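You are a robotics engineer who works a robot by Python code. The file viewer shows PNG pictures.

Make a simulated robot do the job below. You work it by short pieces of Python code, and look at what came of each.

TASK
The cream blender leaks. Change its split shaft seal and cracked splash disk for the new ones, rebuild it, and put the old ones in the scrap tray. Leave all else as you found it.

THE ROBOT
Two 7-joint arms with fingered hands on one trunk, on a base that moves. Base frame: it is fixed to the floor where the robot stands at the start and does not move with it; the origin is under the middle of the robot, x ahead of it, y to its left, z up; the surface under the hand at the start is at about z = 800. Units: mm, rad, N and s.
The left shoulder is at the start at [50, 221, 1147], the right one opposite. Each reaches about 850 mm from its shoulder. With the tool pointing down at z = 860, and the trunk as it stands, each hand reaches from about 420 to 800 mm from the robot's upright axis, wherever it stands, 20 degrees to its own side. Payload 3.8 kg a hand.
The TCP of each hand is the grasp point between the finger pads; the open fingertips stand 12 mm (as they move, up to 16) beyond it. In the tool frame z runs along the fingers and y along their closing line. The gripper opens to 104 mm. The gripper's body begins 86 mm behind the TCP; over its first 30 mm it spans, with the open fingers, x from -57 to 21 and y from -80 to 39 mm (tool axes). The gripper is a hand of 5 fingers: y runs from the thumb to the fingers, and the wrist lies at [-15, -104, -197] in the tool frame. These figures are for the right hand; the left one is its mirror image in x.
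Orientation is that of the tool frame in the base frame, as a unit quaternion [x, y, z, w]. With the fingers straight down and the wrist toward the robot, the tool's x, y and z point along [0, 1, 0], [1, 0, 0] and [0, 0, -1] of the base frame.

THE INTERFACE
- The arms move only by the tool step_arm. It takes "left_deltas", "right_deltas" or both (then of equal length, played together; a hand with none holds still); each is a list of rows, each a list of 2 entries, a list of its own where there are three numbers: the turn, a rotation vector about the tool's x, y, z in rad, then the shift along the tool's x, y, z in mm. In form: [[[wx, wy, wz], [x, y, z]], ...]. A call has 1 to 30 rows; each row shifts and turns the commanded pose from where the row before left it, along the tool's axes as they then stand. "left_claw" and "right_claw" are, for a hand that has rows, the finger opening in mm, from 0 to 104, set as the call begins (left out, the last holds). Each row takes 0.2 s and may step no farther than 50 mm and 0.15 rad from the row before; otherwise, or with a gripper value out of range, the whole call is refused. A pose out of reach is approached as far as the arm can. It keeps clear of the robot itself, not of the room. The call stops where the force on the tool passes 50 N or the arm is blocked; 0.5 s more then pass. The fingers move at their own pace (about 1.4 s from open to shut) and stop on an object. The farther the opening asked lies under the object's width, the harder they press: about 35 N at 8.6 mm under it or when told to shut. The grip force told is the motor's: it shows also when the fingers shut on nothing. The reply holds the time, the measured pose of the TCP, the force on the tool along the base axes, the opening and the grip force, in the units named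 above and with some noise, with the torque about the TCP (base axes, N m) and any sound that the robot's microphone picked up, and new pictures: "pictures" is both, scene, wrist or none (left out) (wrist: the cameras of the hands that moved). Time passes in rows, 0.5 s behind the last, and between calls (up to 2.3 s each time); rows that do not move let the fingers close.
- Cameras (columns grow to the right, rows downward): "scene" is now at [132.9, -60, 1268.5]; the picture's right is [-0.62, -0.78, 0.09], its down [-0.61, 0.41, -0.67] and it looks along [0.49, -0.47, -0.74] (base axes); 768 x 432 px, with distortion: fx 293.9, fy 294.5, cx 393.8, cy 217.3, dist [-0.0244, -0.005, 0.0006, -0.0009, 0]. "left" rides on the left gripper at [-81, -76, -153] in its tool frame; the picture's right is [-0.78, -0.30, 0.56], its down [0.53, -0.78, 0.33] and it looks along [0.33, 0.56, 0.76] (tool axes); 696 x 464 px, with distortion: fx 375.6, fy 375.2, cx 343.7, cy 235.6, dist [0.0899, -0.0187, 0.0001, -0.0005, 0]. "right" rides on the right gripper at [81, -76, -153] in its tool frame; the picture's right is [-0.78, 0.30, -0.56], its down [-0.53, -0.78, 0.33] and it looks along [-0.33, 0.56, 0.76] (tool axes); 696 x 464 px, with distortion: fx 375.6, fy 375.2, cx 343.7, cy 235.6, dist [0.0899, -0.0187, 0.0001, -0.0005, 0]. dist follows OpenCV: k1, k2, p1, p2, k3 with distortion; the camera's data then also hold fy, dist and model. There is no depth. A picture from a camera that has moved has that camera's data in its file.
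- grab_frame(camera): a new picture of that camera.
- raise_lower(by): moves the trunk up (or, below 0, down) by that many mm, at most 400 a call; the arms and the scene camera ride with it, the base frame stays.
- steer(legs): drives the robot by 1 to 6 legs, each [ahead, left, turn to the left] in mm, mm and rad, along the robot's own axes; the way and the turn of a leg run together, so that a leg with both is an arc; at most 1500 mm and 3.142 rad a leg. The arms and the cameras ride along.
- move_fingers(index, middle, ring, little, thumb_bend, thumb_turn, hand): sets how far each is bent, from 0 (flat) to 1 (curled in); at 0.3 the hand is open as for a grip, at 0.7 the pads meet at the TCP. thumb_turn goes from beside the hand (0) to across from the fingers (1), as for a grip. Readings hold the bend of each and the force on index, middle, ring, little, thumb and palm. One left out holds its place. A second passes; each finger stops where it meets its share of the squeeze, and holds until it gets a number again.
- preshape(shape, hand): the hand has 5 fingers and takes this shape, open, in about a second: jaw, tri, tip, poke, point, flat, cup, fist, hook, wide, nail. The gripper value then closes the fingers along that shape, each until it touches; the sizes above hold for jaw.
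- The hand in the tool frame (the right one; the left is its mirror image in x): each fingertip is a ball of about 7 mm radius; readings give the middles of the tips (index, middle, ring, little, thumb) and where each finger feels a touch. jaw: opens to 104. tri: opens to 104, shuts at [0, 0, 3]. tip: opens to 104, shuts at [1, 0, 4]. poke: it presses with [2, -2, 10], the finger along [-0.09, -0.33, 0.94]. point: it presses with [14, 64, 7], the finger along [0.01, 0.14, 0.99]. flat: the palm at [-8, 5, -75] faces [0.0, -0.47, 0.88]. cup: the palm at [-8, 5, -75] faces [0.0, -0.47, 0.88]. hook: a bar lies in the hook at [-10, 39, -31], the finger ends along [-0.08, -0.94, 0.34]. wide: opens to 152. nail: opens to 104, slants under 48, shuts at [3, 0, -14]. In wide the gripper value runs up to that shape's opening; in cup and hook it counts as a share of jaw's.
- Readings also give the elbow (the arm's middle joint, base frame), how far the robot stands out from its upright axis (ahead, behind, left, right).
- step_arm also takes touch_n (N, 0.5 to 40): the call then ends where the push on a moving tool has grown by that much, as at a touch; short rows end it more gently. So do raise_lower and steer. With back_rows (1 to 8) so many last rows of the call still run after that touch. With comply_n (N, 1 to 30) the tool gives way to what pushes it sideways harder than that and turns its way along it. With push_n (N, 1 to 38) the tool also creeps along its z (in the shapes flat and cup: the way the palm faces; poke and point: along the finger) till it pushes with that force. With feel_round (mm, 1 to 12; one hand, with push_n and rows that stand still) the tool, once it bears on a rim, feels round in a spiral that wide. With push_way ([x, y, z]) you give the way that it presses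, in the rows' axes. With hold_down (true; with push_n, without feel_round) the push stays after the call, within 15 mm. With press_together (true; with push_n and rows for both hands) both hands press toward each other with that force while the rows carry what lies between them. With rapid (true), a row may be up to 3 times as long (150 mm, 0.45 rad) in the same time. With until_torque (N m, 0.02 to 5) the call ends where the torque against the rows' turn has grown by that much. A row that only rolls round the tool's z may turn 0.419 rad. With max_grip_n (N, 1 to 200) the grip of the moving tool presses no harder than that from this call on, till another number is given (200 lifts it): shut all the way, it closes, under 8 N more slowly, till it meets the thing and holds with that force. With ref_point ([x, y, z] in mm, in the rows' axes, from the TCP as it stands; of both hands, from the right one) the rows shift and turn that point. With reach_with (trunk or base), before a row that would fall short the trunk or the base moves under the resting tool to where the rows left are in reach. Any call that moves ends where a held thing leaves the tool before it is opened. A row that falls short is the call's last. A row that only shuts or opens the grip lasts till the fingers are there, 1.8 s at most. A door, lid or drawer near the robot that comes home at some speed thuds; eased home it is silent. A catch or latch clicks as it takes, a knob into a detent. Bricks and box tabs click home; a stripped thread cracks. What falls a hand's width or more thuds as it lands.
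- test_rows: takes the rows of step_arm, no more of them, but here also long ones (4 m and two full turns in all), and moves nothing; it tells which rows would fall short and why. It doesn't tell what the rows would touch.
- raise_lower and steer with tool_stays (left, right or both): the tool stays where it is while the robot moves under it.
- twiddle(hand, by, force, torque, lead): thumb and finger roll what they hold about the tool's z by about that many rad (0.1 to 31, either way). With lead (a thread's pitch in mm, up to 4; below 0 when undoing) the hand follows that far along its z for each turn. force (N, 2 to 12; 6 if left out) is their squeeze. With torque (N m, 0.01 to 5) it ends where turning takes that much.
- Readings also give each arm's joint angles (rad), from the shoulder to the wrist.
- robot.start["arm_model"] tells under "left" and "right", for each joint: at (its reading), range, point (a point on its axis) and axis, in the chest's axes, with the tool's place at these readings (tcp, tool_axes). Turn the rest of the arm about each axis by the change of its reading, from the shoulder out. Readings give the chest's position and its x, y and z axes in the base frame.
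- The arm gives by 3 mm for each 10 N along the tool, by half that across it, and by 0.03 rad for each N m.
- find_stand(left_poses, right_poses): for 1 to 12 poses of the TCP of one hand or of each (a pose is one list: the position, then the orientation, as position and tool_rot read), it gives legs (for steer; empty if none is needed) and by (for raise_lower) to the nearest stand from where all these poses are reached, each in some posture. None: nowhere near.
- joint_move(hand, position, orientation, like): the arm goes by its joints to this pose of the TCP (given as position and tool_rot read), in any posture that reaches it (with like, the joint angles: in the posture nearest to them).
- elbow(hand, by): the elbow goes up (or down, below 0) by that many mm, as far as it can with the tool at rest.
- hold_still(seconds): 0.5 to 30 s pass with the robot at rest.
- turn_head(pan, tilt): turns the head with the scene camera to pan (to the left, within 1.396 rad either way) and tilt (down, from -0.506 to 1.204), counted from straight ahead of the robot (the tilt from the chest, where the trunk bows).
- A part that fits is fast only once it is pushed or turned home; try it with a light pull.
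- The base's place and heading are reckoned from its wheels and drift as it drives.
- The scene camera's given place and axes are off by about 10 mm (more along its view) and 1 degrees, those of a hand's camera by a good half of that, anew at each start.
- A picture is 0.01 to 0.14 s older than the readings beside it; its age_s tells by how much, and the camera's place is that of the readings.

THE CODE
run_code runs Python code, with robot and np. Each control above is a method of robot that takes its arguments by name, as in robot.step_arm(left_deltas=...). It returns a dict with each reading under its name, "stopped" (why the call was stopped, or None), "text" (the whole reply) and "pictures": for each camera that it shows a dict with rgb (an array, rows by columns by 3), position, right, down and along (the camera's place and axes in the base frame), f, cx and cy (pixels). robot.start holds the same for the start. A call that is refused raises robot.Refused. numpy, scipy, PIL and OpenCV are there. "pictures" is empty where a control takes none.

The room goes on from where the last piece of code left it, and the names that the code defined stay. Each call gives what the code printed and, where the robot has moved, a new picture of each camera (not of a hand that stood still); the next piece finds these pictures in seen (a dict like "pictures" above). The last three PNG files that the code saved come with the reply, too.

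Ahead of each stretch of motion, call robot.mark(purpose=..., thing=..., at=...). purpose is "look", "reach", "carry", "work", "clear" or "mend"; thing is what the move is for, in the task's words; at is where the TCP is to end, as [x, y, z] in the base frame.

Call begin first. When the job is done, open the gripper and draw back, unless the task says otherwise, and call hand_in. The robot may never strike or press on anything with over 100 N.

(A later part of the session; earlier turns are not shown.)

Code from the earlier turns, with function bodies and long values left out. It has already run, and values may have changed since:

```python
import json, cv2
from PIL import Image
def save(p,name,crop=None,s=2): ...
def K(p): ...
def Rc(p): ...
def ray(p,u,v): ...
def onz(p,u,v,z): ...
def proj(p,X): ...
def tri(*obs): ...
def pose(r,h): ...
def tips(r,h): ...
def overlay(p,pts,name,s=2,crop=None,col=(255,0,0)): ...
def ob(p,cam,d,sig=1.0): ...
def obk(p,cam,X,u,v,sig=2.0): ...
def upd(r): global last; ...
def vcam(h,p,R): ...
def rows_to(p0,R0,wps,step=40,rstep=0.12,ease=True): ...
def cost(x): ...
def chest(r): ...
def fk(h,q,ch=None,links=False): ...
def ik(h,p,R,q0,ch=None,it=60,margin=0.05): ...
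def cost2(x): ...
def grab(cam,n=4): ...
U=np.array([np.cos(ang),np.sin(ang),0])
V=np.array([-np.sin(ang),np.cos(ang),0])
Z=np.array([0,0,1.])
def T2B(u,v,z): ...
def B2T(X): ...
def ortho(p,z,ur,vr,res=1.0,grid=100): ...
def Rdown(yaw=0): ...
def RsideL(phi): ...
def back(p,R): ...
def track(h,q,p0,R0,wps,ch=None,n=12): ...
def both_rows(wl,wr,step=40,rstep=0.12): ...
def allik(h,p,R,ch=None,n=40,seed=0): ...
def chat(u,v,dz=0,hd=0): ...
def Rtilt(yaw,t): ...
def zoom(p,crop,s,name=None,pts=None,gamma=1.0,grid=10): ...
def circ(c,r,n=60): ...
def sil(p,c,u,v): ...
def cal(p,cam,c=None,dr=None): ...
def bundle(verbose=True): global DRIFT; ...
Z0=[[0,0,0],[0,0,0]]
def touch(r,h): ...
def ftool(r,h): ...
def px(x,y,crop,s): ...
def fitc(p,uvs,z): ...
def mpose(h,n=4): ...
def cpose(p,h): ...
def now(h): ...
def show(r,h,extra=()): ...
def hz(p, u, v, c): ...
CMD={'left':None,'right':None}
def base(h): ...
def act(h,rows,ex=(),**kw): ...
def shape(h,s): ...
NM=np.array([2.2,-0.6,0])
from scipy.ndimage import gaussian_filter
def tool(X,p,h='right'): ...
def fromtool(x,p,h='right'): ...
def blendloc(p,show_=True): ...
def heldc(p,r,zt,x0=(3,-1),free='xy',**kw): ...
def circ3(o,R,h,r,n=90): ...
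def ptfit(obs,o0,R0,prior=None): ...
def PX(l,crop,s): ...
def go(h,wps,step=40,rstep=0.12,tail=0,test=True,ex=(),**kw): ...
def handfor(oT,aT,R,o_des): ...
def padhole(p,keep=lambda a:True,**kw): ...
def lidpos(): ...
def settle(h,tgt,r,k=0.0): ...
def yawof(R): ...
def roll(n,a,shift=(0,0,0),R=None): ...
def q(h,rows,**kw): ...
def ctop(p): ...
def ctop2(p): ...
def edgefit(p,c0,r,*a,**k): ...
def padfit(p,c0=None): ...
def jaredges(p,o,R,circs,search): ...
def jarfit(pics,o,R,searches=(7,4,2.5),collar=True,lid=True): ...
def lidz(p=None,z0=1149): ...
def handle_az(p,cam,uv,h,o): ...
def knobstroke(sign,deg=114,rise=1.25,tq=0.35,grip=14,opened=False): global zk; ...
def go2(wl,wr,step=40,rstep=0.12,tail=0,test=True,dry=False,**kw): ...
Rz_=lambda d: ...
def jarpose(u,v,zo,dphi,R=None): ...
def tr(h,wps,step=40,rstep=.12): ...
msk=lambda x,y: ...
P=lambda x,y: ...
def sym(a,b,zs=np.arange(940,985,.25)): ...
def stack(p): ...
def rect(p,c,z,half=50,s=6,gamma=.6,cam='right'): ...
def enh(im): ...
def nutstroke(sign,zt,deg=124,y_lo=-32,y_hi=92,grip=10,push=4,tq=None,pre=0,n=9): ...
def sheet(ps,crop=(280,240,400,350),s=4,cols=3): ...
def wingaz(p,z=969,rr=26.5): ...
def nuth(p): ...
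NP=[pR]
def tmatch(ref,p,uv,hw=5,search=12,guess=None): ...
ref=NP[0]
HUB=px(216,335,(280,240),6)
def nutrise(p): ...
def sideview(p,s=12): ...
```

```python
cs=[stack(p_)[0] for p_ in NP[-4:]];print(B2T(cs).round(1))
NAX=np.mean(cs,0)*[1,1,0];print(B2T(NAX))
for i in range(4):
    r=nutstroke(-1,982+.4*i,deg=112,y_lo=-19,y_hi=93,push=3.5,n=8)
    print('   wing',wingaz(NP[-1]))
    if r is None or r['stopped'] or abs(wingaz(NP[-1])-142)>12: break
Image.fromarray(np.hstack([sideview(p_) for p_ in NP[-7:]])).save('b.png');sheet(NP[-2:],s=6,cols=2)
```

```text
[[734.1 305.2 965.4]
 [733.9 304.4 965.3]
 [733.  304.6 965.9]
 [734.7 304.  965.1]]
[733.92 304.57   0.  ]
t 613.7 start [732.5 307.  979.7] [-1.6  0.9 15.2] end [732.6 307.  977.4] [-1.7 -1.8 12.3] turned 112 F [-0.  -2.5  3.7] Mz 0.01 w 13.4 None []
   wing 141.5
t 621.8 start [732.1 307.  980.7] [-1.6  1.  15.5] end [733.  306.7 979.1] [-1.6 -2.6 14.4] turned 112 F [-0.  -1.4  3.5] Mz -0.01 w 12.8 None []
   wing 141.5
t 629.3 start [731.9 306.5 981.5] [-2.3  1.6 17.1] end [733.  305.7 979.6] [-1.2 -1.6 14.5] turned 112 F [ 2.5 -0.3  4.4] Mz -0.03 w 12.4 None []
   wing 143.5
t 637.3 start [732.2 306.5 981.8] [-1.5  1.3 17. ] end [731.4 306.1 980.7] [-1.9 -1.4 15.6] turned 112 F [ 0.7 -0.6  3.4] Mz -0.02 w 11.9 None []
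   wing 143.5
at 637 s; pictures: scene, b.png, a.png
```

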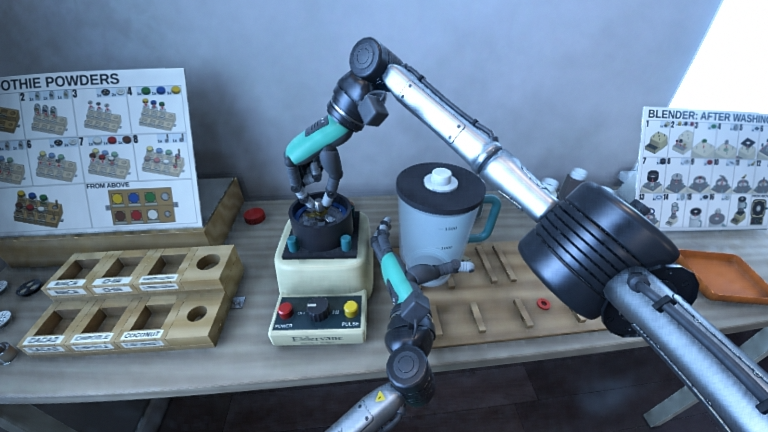

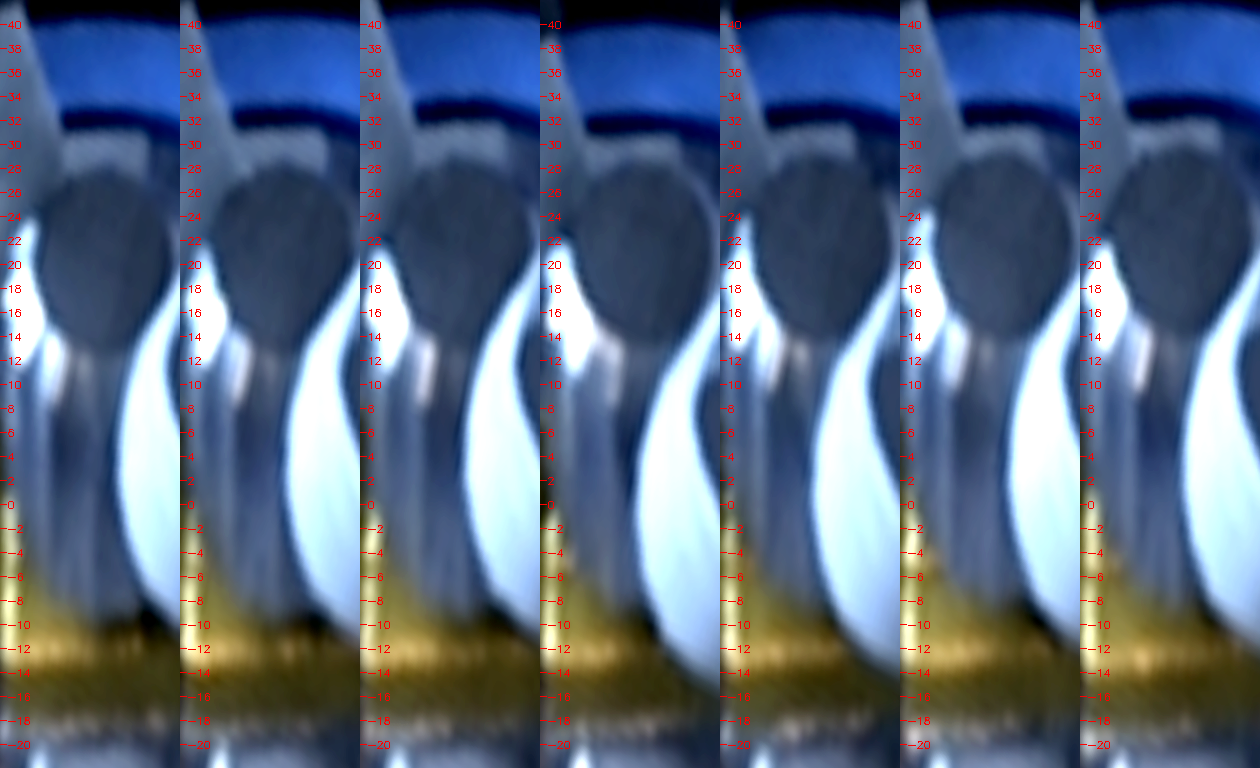

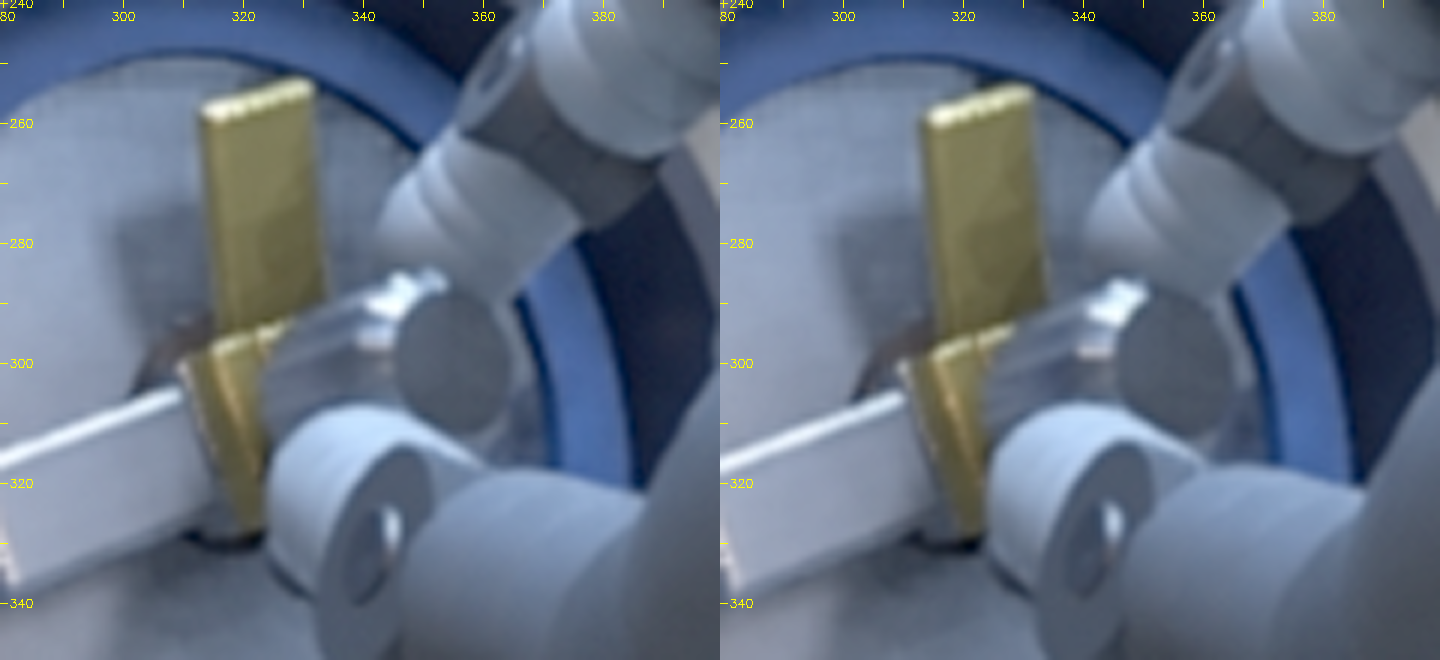

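```python
r=nutstroke(-1,983.2,deg=112,y_lo=-19,y_hi=93,push=3,n=8)
Image.fromarray(np.hstack([sideview(p_) for p_ in NP[-5:]])).save('b.png')
pNutTop=now('right');sNutTop=stack(NP[-1])[1]
r=act('right',[[[0,0,0],[0,0,-2]]]*3+[Z0,Z0],ex=['finger forces'])
pR=grab('right',4);print(stack(pR)[1:]);sheet([NP[-1],pR],s=6,cols=2)
```

```text
t 644.5 start [733.3 306.3 983.2] [-2.7  1.  18.6] end [732.2 306.5 982.8] [-1.6 -1.8 17.6] turned 112 F [-0.4 -0.7  2.8] Mz 0.0 w 10.4 None []
t 645.6 stopped: None | T [732.8 306.6 984.6] F [-0.7  0.8 -1.1] M [-0.01  0.02  0.02] w 9.8 g 10.1 finger forces=[7.2, 0.1, 0.1, 0.1, 6.9, 0.0]
   > stops so far: 1
(array([-1.1, -1.7, 19.9]), 0.18, 105)
at 646 s; pictures: scene, right, b.png, a.png
```

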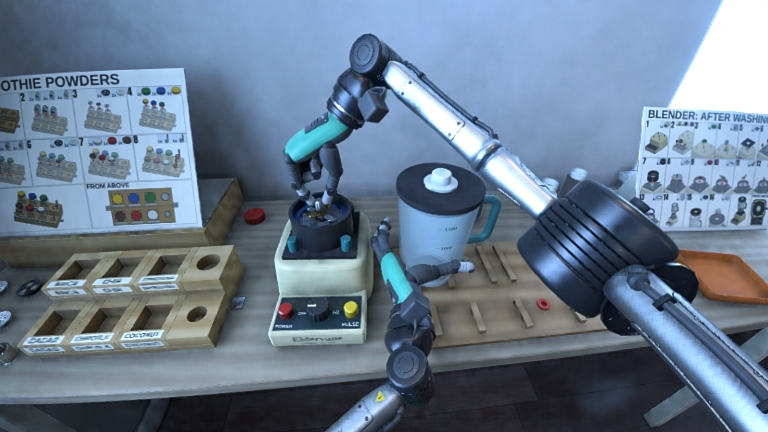

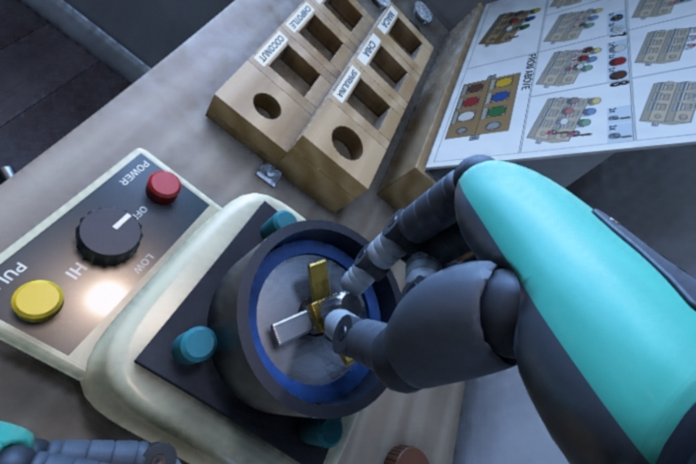

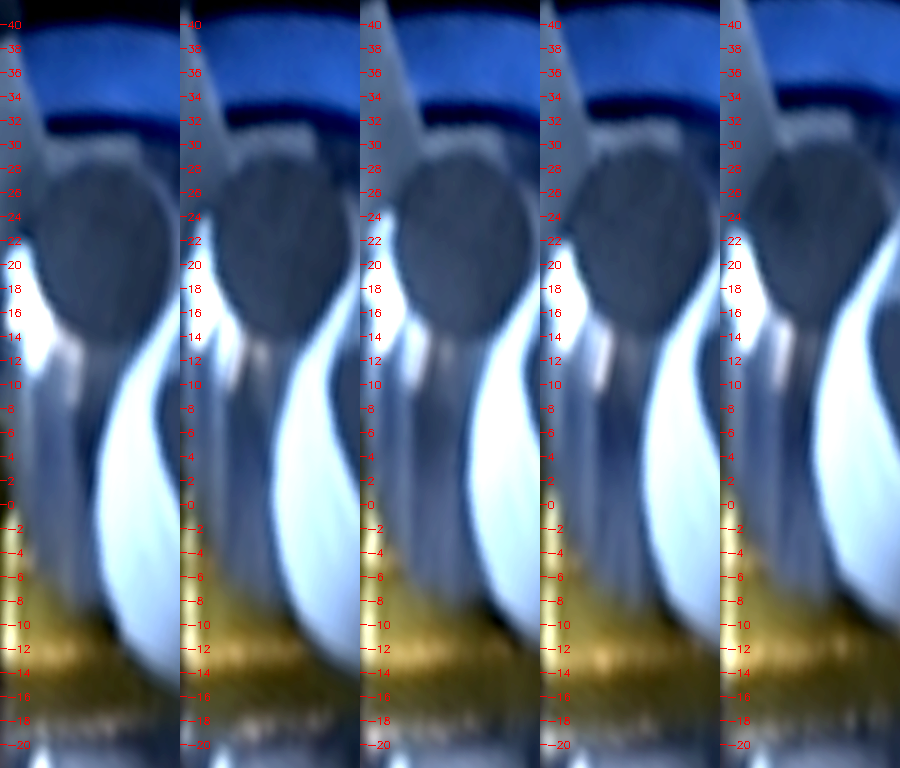

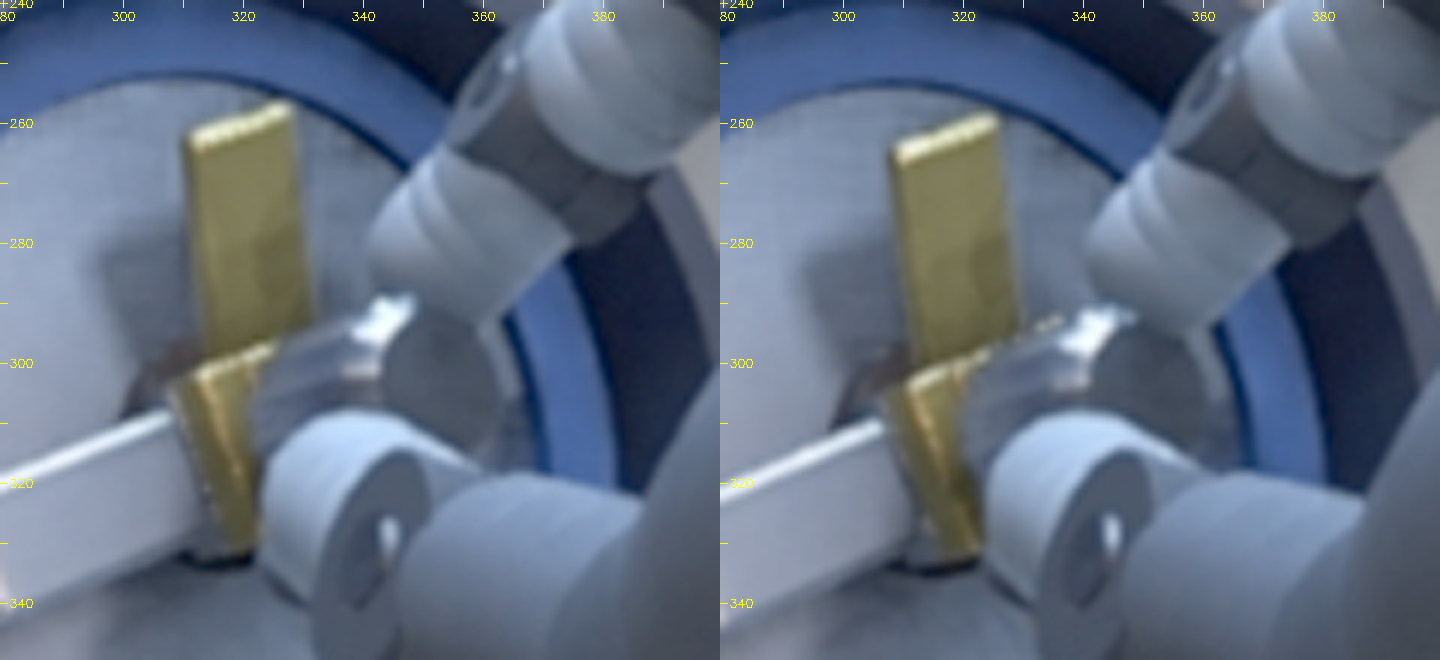

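```python
NAX=NAX+U*0.8-V*0.8
for i in range(2):
    r=nutstroke(-1,981,deg=112,y_lo=-19,y_hi=93,push=3,n=8,pre=-2 if i==0 else 0)
    print('   wing',wingaz(NP[-1]))
Image.fromarray(np.hstack([sideview(p_) for p_ in NP[-6:]])).save('b.png');sheet(NP[-2:],s=6,cols=2)
```

```text
t 653.0 start [733.3 305.  981.9] [-1.3 -0.7 16.7] end [733.4 303.9 980.1] [-0.3 -0.6 15.8] turned 112 F [-1.3 -1.8  2.9] Mz -0.01 w 11.4 None []
   wing 142.5
t 660.3 start [733.2 304.1 979.8] [-0.6  0.  14.7] end [734.4 303.  977.6] [ 0.   0.9 12.6] turned 112 F [3.5 1.5 2.6] Mz -0.07 w 12.2 None []
   wing 148.5
at 660 s; pictures: scene, right, b.png, a.png
```

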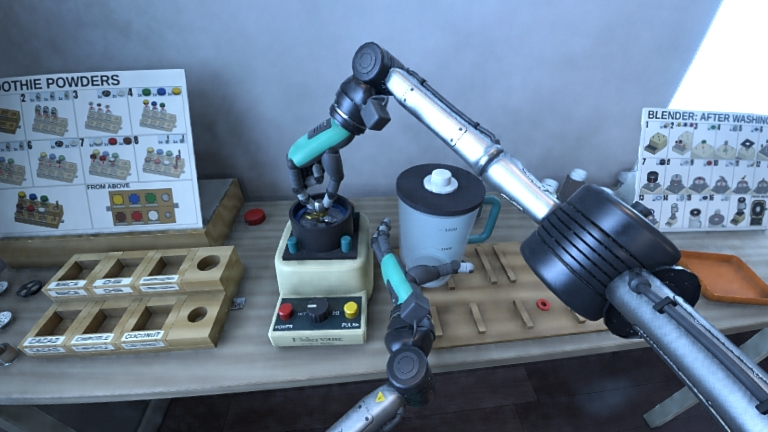

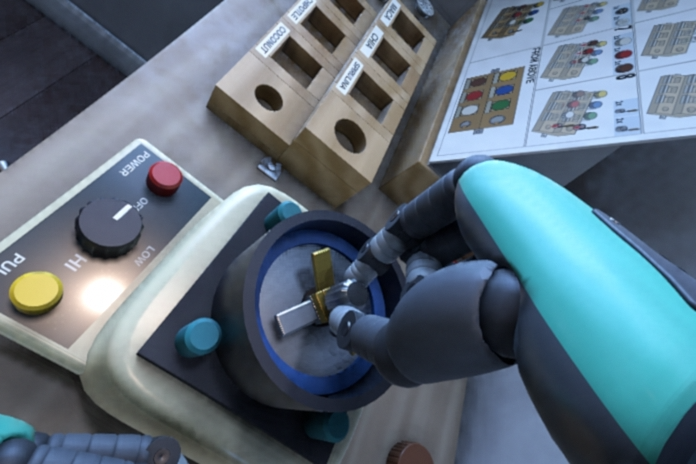

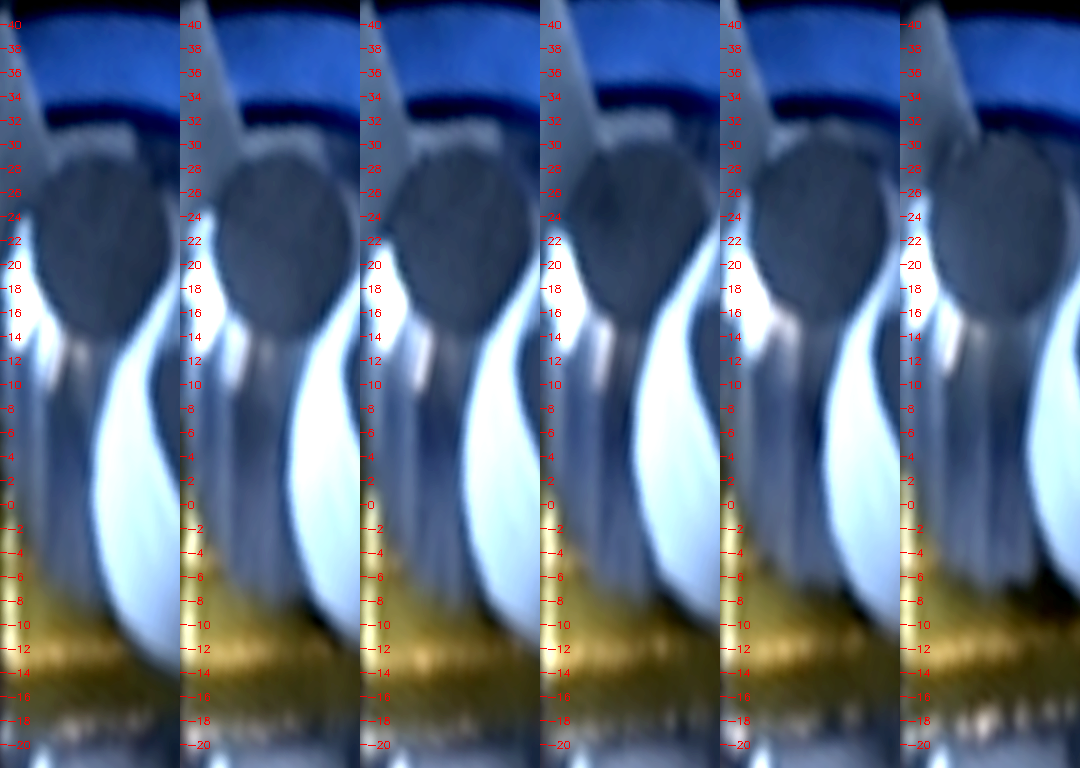

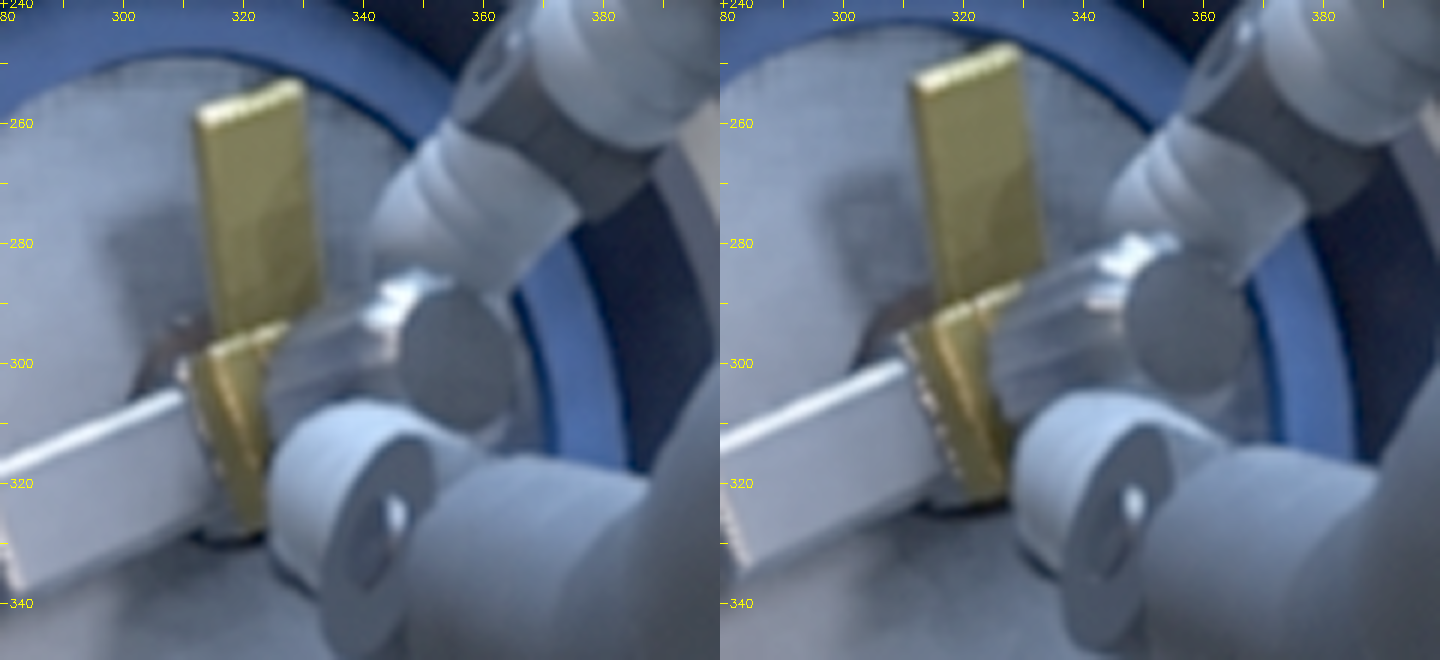

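```python
NAX=NAX-U*0.5+V*0.6
for i in range(2):
    r=nutstroke(-1,982,deg=112,y_lo=-17,y_hi=93,push=3,n=8)
    print('   wing',wingaz(NP[-1]))
Image.fromarray(np.hstack([sideview(p_) for p_ in NP[-6:]])).save('b.png');sheet(NP[-2:],s=6,cols=2)
```

```text
t 668.5 start [733.4 305.3 979. ] [-0.9 -0.4 14.6] end [732.7 304.6 979.3] [-0.7 -0.3 14.5] turned 112 F [0.4 1.2 2.7] Mz 0.01 w 13.2 None []
   wing 149.0
t 676.0 start [733.6 304.3 982.1] [ 0.7 -0.2 17. ] end [733.2 305.2 980.7] [-0.9 -0.8 14.9] turned 112 F [-0.8 -0.4  3. ] Mz 0.0 w 14.6 None []
   wing 150.5
at 676 s; pictures: scene, b.png, a.png
```

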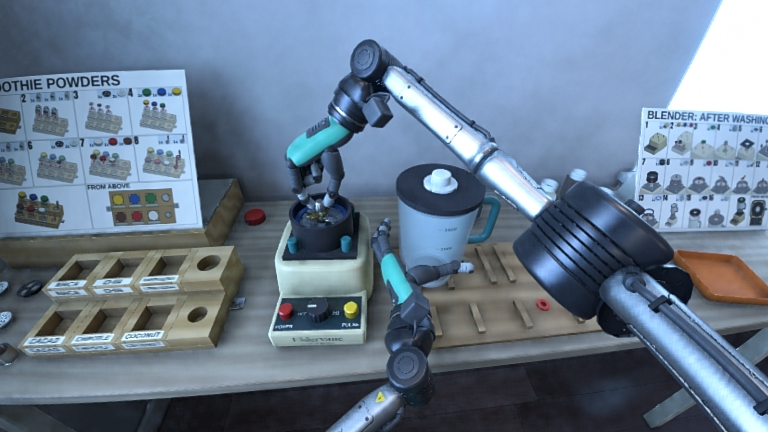

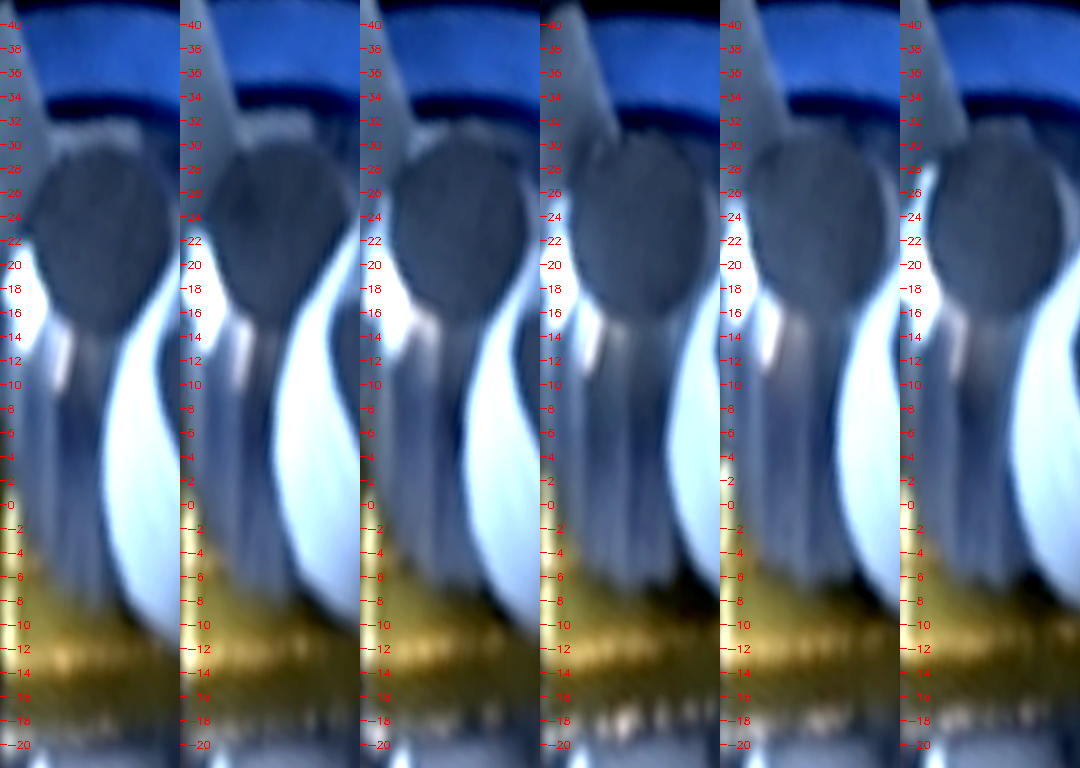

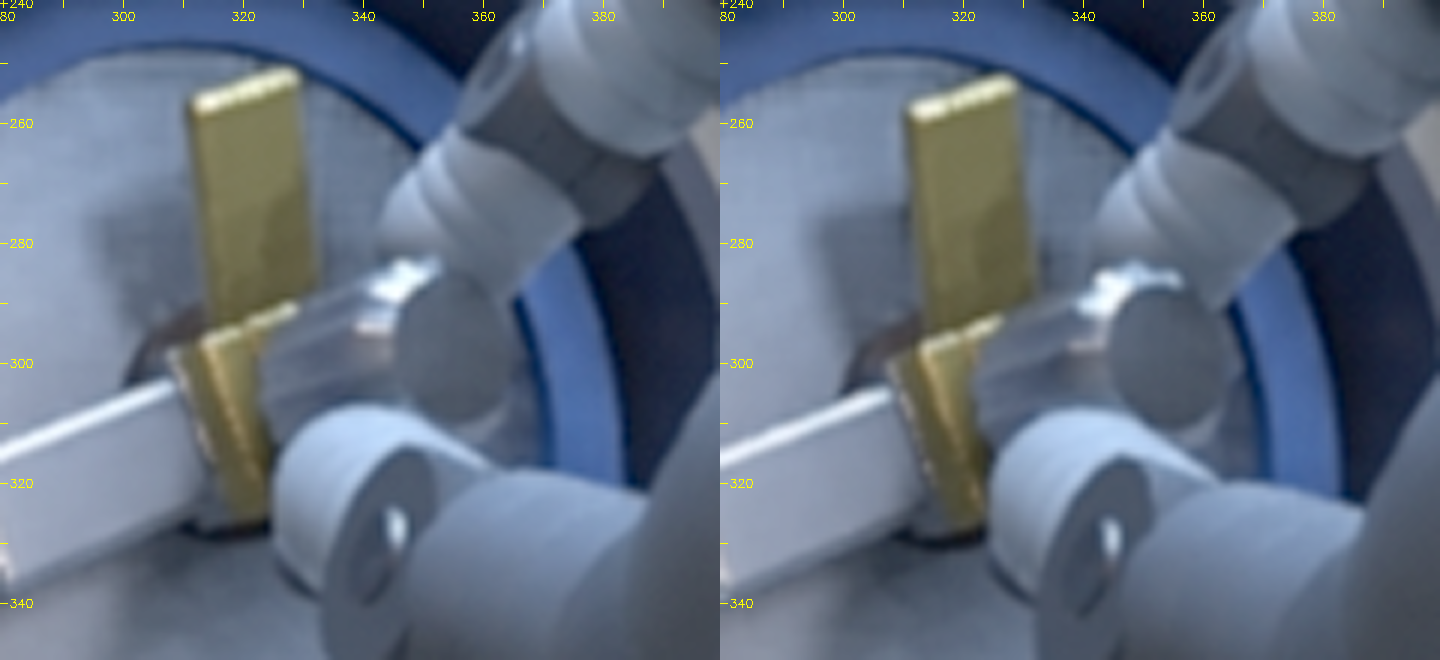

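```python
pNutTop=now('right');picNutTop=NP[-1]
PN=T2B(612,0,0)
robot.mark(purpose='carry',thing='blade cap nut',at=list(map(float,PN+Z*822)))
r=act('right',[[[0,0,0],[0,0,-2.5]]]*2+[[[0,0,0],[0,0,-4]]]*2+[Z0],ex=['finger forces'])
pR=grab('right',4);print(stack(pR)[1:]);sheet([NP[-1],pR],s=6,cols=2)
```

```text
t 677.3 stopped: None | T [733.2 305.1 991.4] F [ 0.5 -0.6 -0.3] M [ 0.02 -0.    0.01] w 14.5 g 9.9 finger forces=[8.7, 0.0, 0.0, 0.0, 8.7, 0.0]
   > stops so far: 1
(array([-0.8, -0.8, 27. ]), 0.15, 96)
at 677 s; pictures: scene, right, a.png
```

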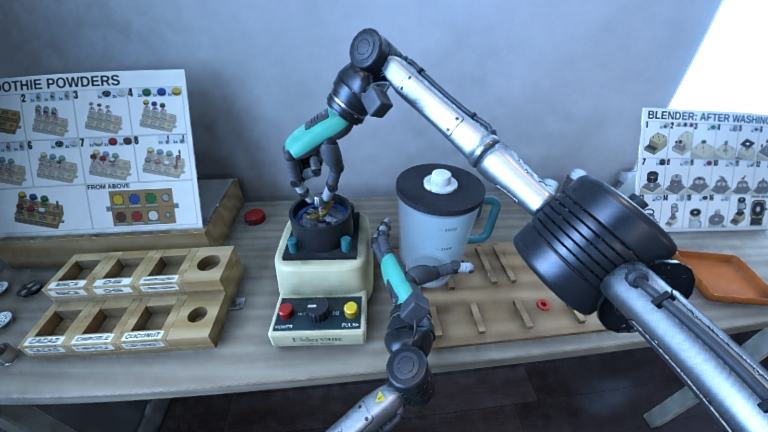

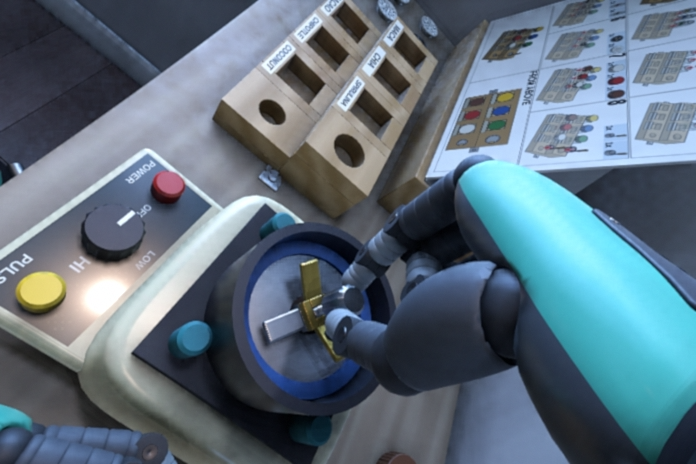

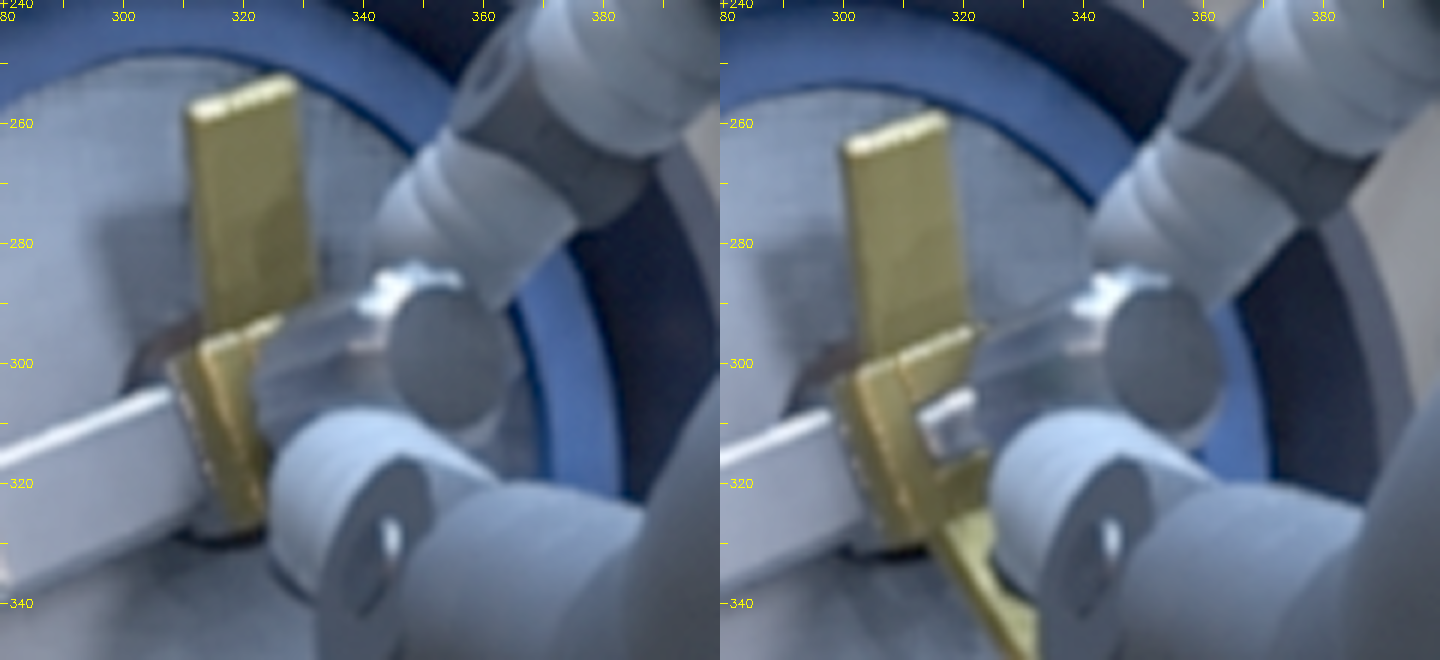

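```python
PN=T2B(680,-97,0);R45=Rdown(45)
robot.mark(purpose='carry',thing='blade cap nut',at=list(map(float,PN+Z*819)))
CMD['right']=None
r=go('right',[(T2B(732,303,1008),Rdown(92)),(T2B(700,250,1045),Rdown(84)),(T2B(640,115,1052),Rdown(68)),(T2B(645,-50,995),Rdown(52)),(PN+Z*900,R45),(PN+Z*845,R45)],step=42,ex=['finger forces'])
pR=grab('right',3);cR=cal(pR,'right');p,R=now('right')
zoom(cR,(200,150,480,430),3.5,'a.png',gamma=.7,pts=np.r_[circ(PN+Z*807,8,16),circ(T2B(611.5,-90,811),11,16)])
```

```text
t 681.3 stopped: None | T [677.9 -97.7 847.8] F [-0.8 -0.2 -0.7] M [-0.03  0.01 -0.01] w 14.5 g 10.1 finger forces=[8.5, 0.1, 0.1, 0.1, 8.5, 0.0]
   > stops so far: 1
at 681 s; pictures: scene, right, a.png
```

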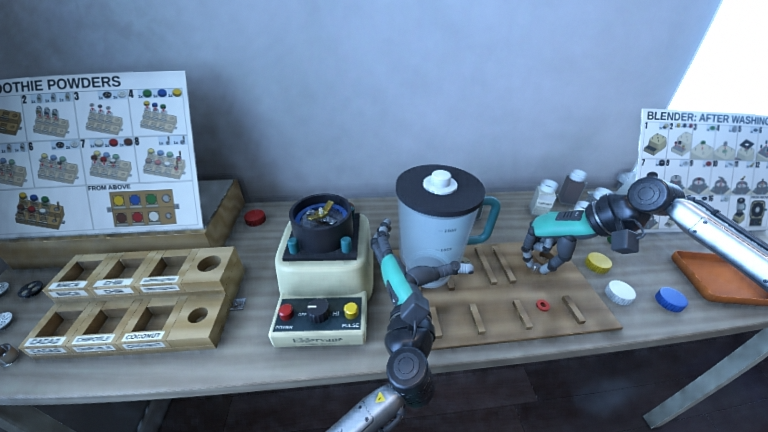

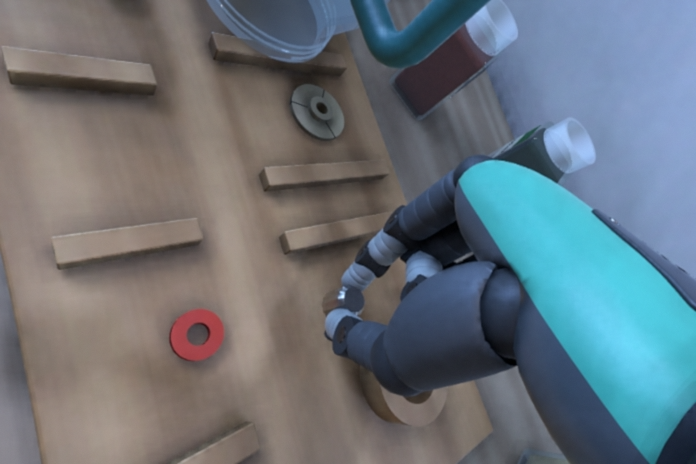

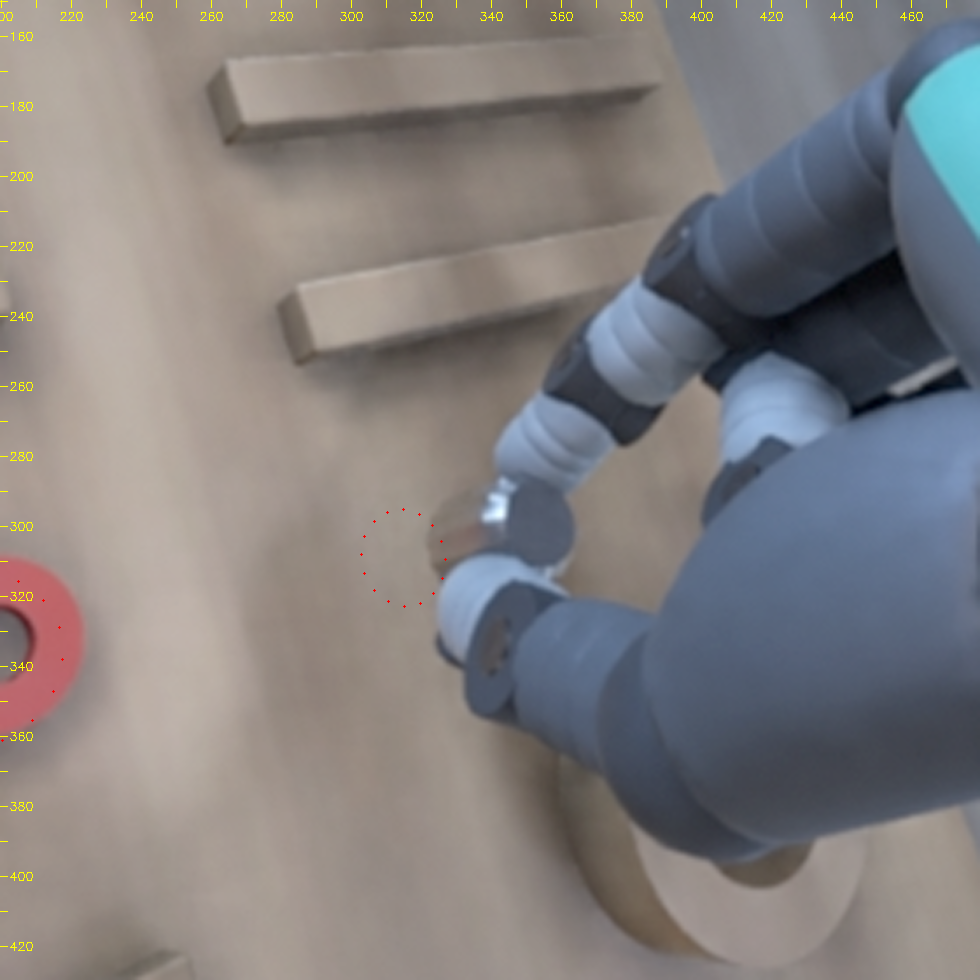

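```python
picBoard1=pR
r=go('right',[(PN+Z*828,R45),(PN+Z*812,R45)],step=4,touch_n=2,ex=['finger forces'])
pNutPark=now('right');picNutPark=grab('right',3)
robot.mark(purpose='clear',thing='blade cap nut',at=list(map(float,PN+Z*860)))
r=act('right',[Z0]*3+[[[0,0,0],[0,0,-4]],[[0,0,0],[0,0,-12]],[[0,0,0],[0,0,-24]]],claw=32)
pR=grab('right',3);sheet([picNutPark,pR],crop=(270,240,400,360),s=5,cols=2)
pS=grab('scene',6);zoom(pS,(285,185,360,245),14,'b.png',gamma=.6)
```

```text
t 683.5 stopped: stopped in row 8 (right hand): the force on the tool changed by as much as was asked; the commanded pose now lies on the row's line, as far along as the tool got | T [679.6 -98.  823.3] F [-0.3 -0.9  0.8] M [ 0.01 -0.02 -0.01] w 14.6 g 10.0 finger forces=[8.9, 0.0, 0.0, 0.0, 8.7, 0.0]
   > stops so far: 1
t 686.0 stopped: None | T [678.1 -96.7 862.3] F [-0.1 -0.3 -0.4] M [0.03 0.01 0.01] w 30.6 g 0.0 
   > stops so far: 1
at 686 s; pictures: scene, right, a.png, b.png
```

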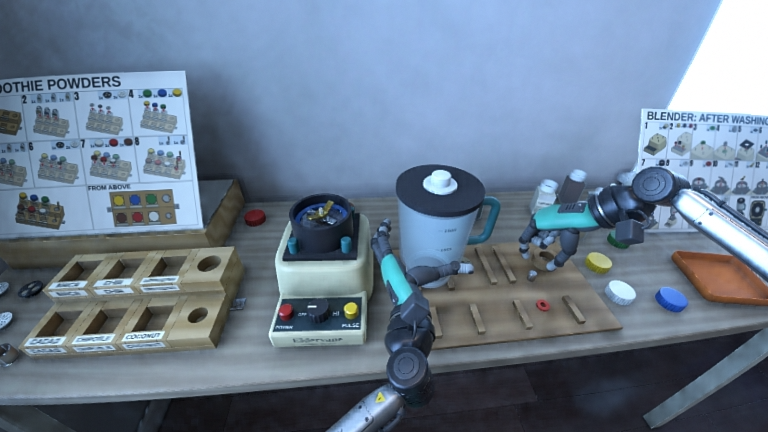

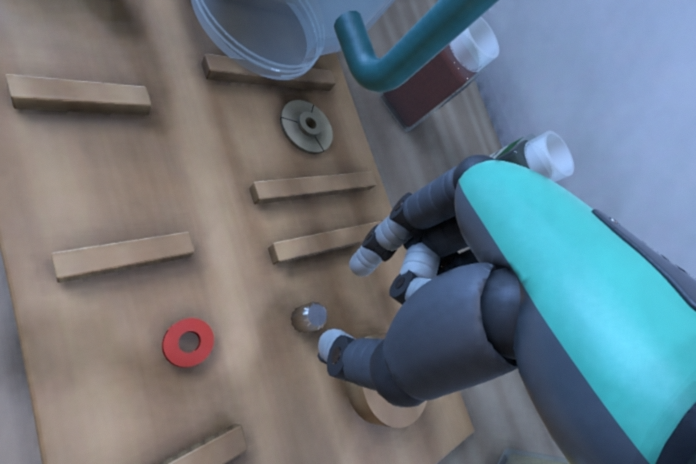

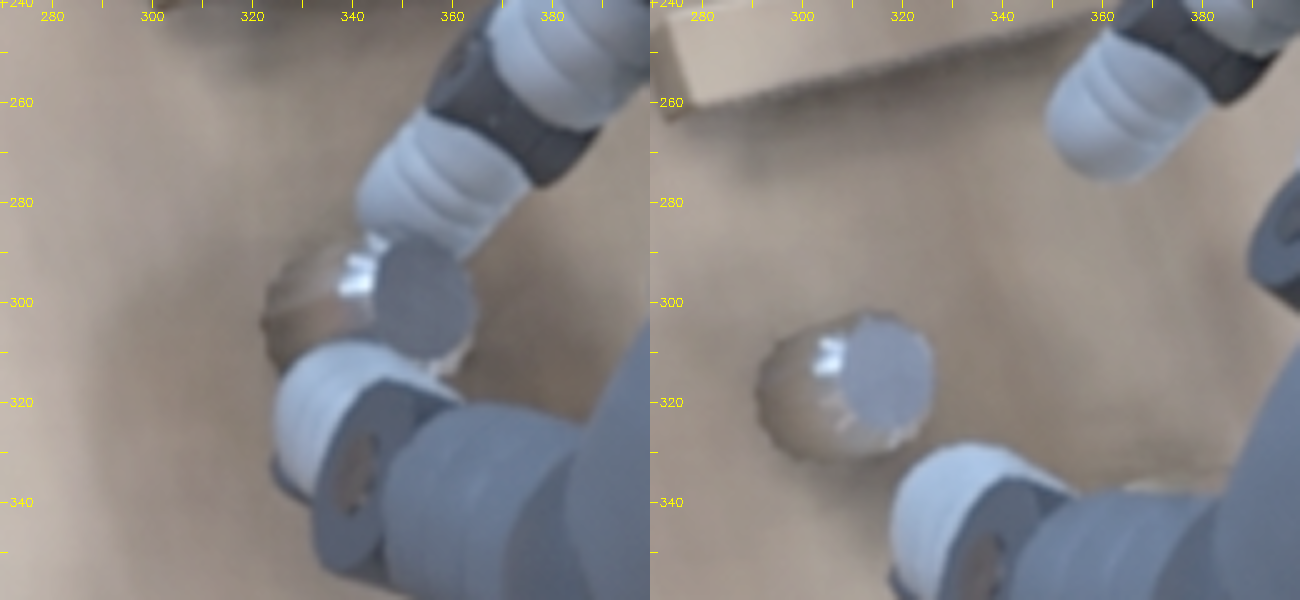

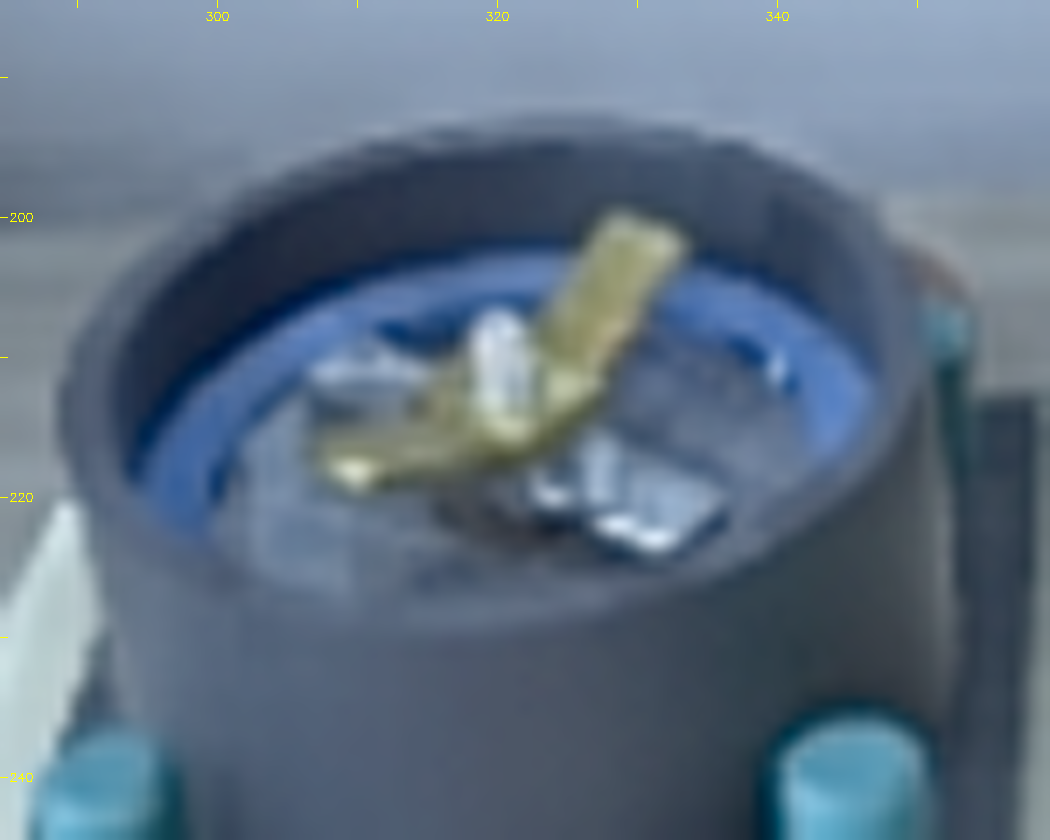

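```python
robot.mark(purpose='reach',thing='upper gold blade',at=list(map(float,NAX+Z*951.5)))
shape('right','nail');CMD['right']=None
NAX=T2B(733.6,304.5,0);R53=Rdown(53)
def toCollar(R_,z=985,claw=None,off=NM,mid=None,**kw):
    yw=yawof(R_);p,R=base('right');y0=yawof(R);f=lambda t:Rdown(y0+(yw-y0)*t)
    p0=B2T(p);tgt=NAX+Z*z-R_.apply(off)
    w=[(T2B(p0[0]*.7+645*.3,p0[1]*.7-50*.3,930),f(.1)),(T2B(635,min(-20,p0[1]+50) if p0[1]<-30 else p0[1]+25,1005),f(.3)),(T2B(640,115,1050),f(.55)),(T2B(705,255,1040),f(.85)),(tgt+Z*22,R_),(tgt,R_)]
    if claw is not None: kw['claw']=claw
    return go('right',w,step=42,tail=1,ex=['fingertips','finger forces'],**kw)
r=toCollar(R53,978,claw=26)
pR=grab('right',5);cR=cal(pR,'right');cc,ct,e,n=stack(pR);print(B2T(cc).round(1),ct,e,n)
zoom(pR,(255,240,385,370),8,'a.png',gamma=.6)
```

```text
t 686.9 stopped: None | T [678.4 -96.8 862.2] F [0.3 0.3 0.6] M [0.03 0.   0.01] w 96.7 g 0.2 fingertips=[[0.1, 58.2, 1.9], [-9.0, -3.8, -47.1], [-25.4, -7.2, -55.4], [-36.0, -7.8, -61.8], [-0.5, -59.9, 1.2]]
   > stops so far: 1
t 691.6 stopped: None | T [736.9 302.5 979.1] F [ 0.4 -0.2 -0.1] M [ 0.    0.02 -0.01] w 25.2 g 0.1 fingertips=[[3.5, 19.7, -13.4], [-9.0, -3.8, -47.1], [-25.4, -7.2, -55.4], [-36.0, -7.8, -61.8], [1.7, -21.8, -13.8]] finger forces=[0.0, 0.1, 0.0, 0.0, 0.1, 0.0]
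   > stops so far: 1
[732.4 303.9 964.9] [ 4.3 -1.8 14.2] 0.19 93
at 692 s; pictures: scene, right, a.png
```

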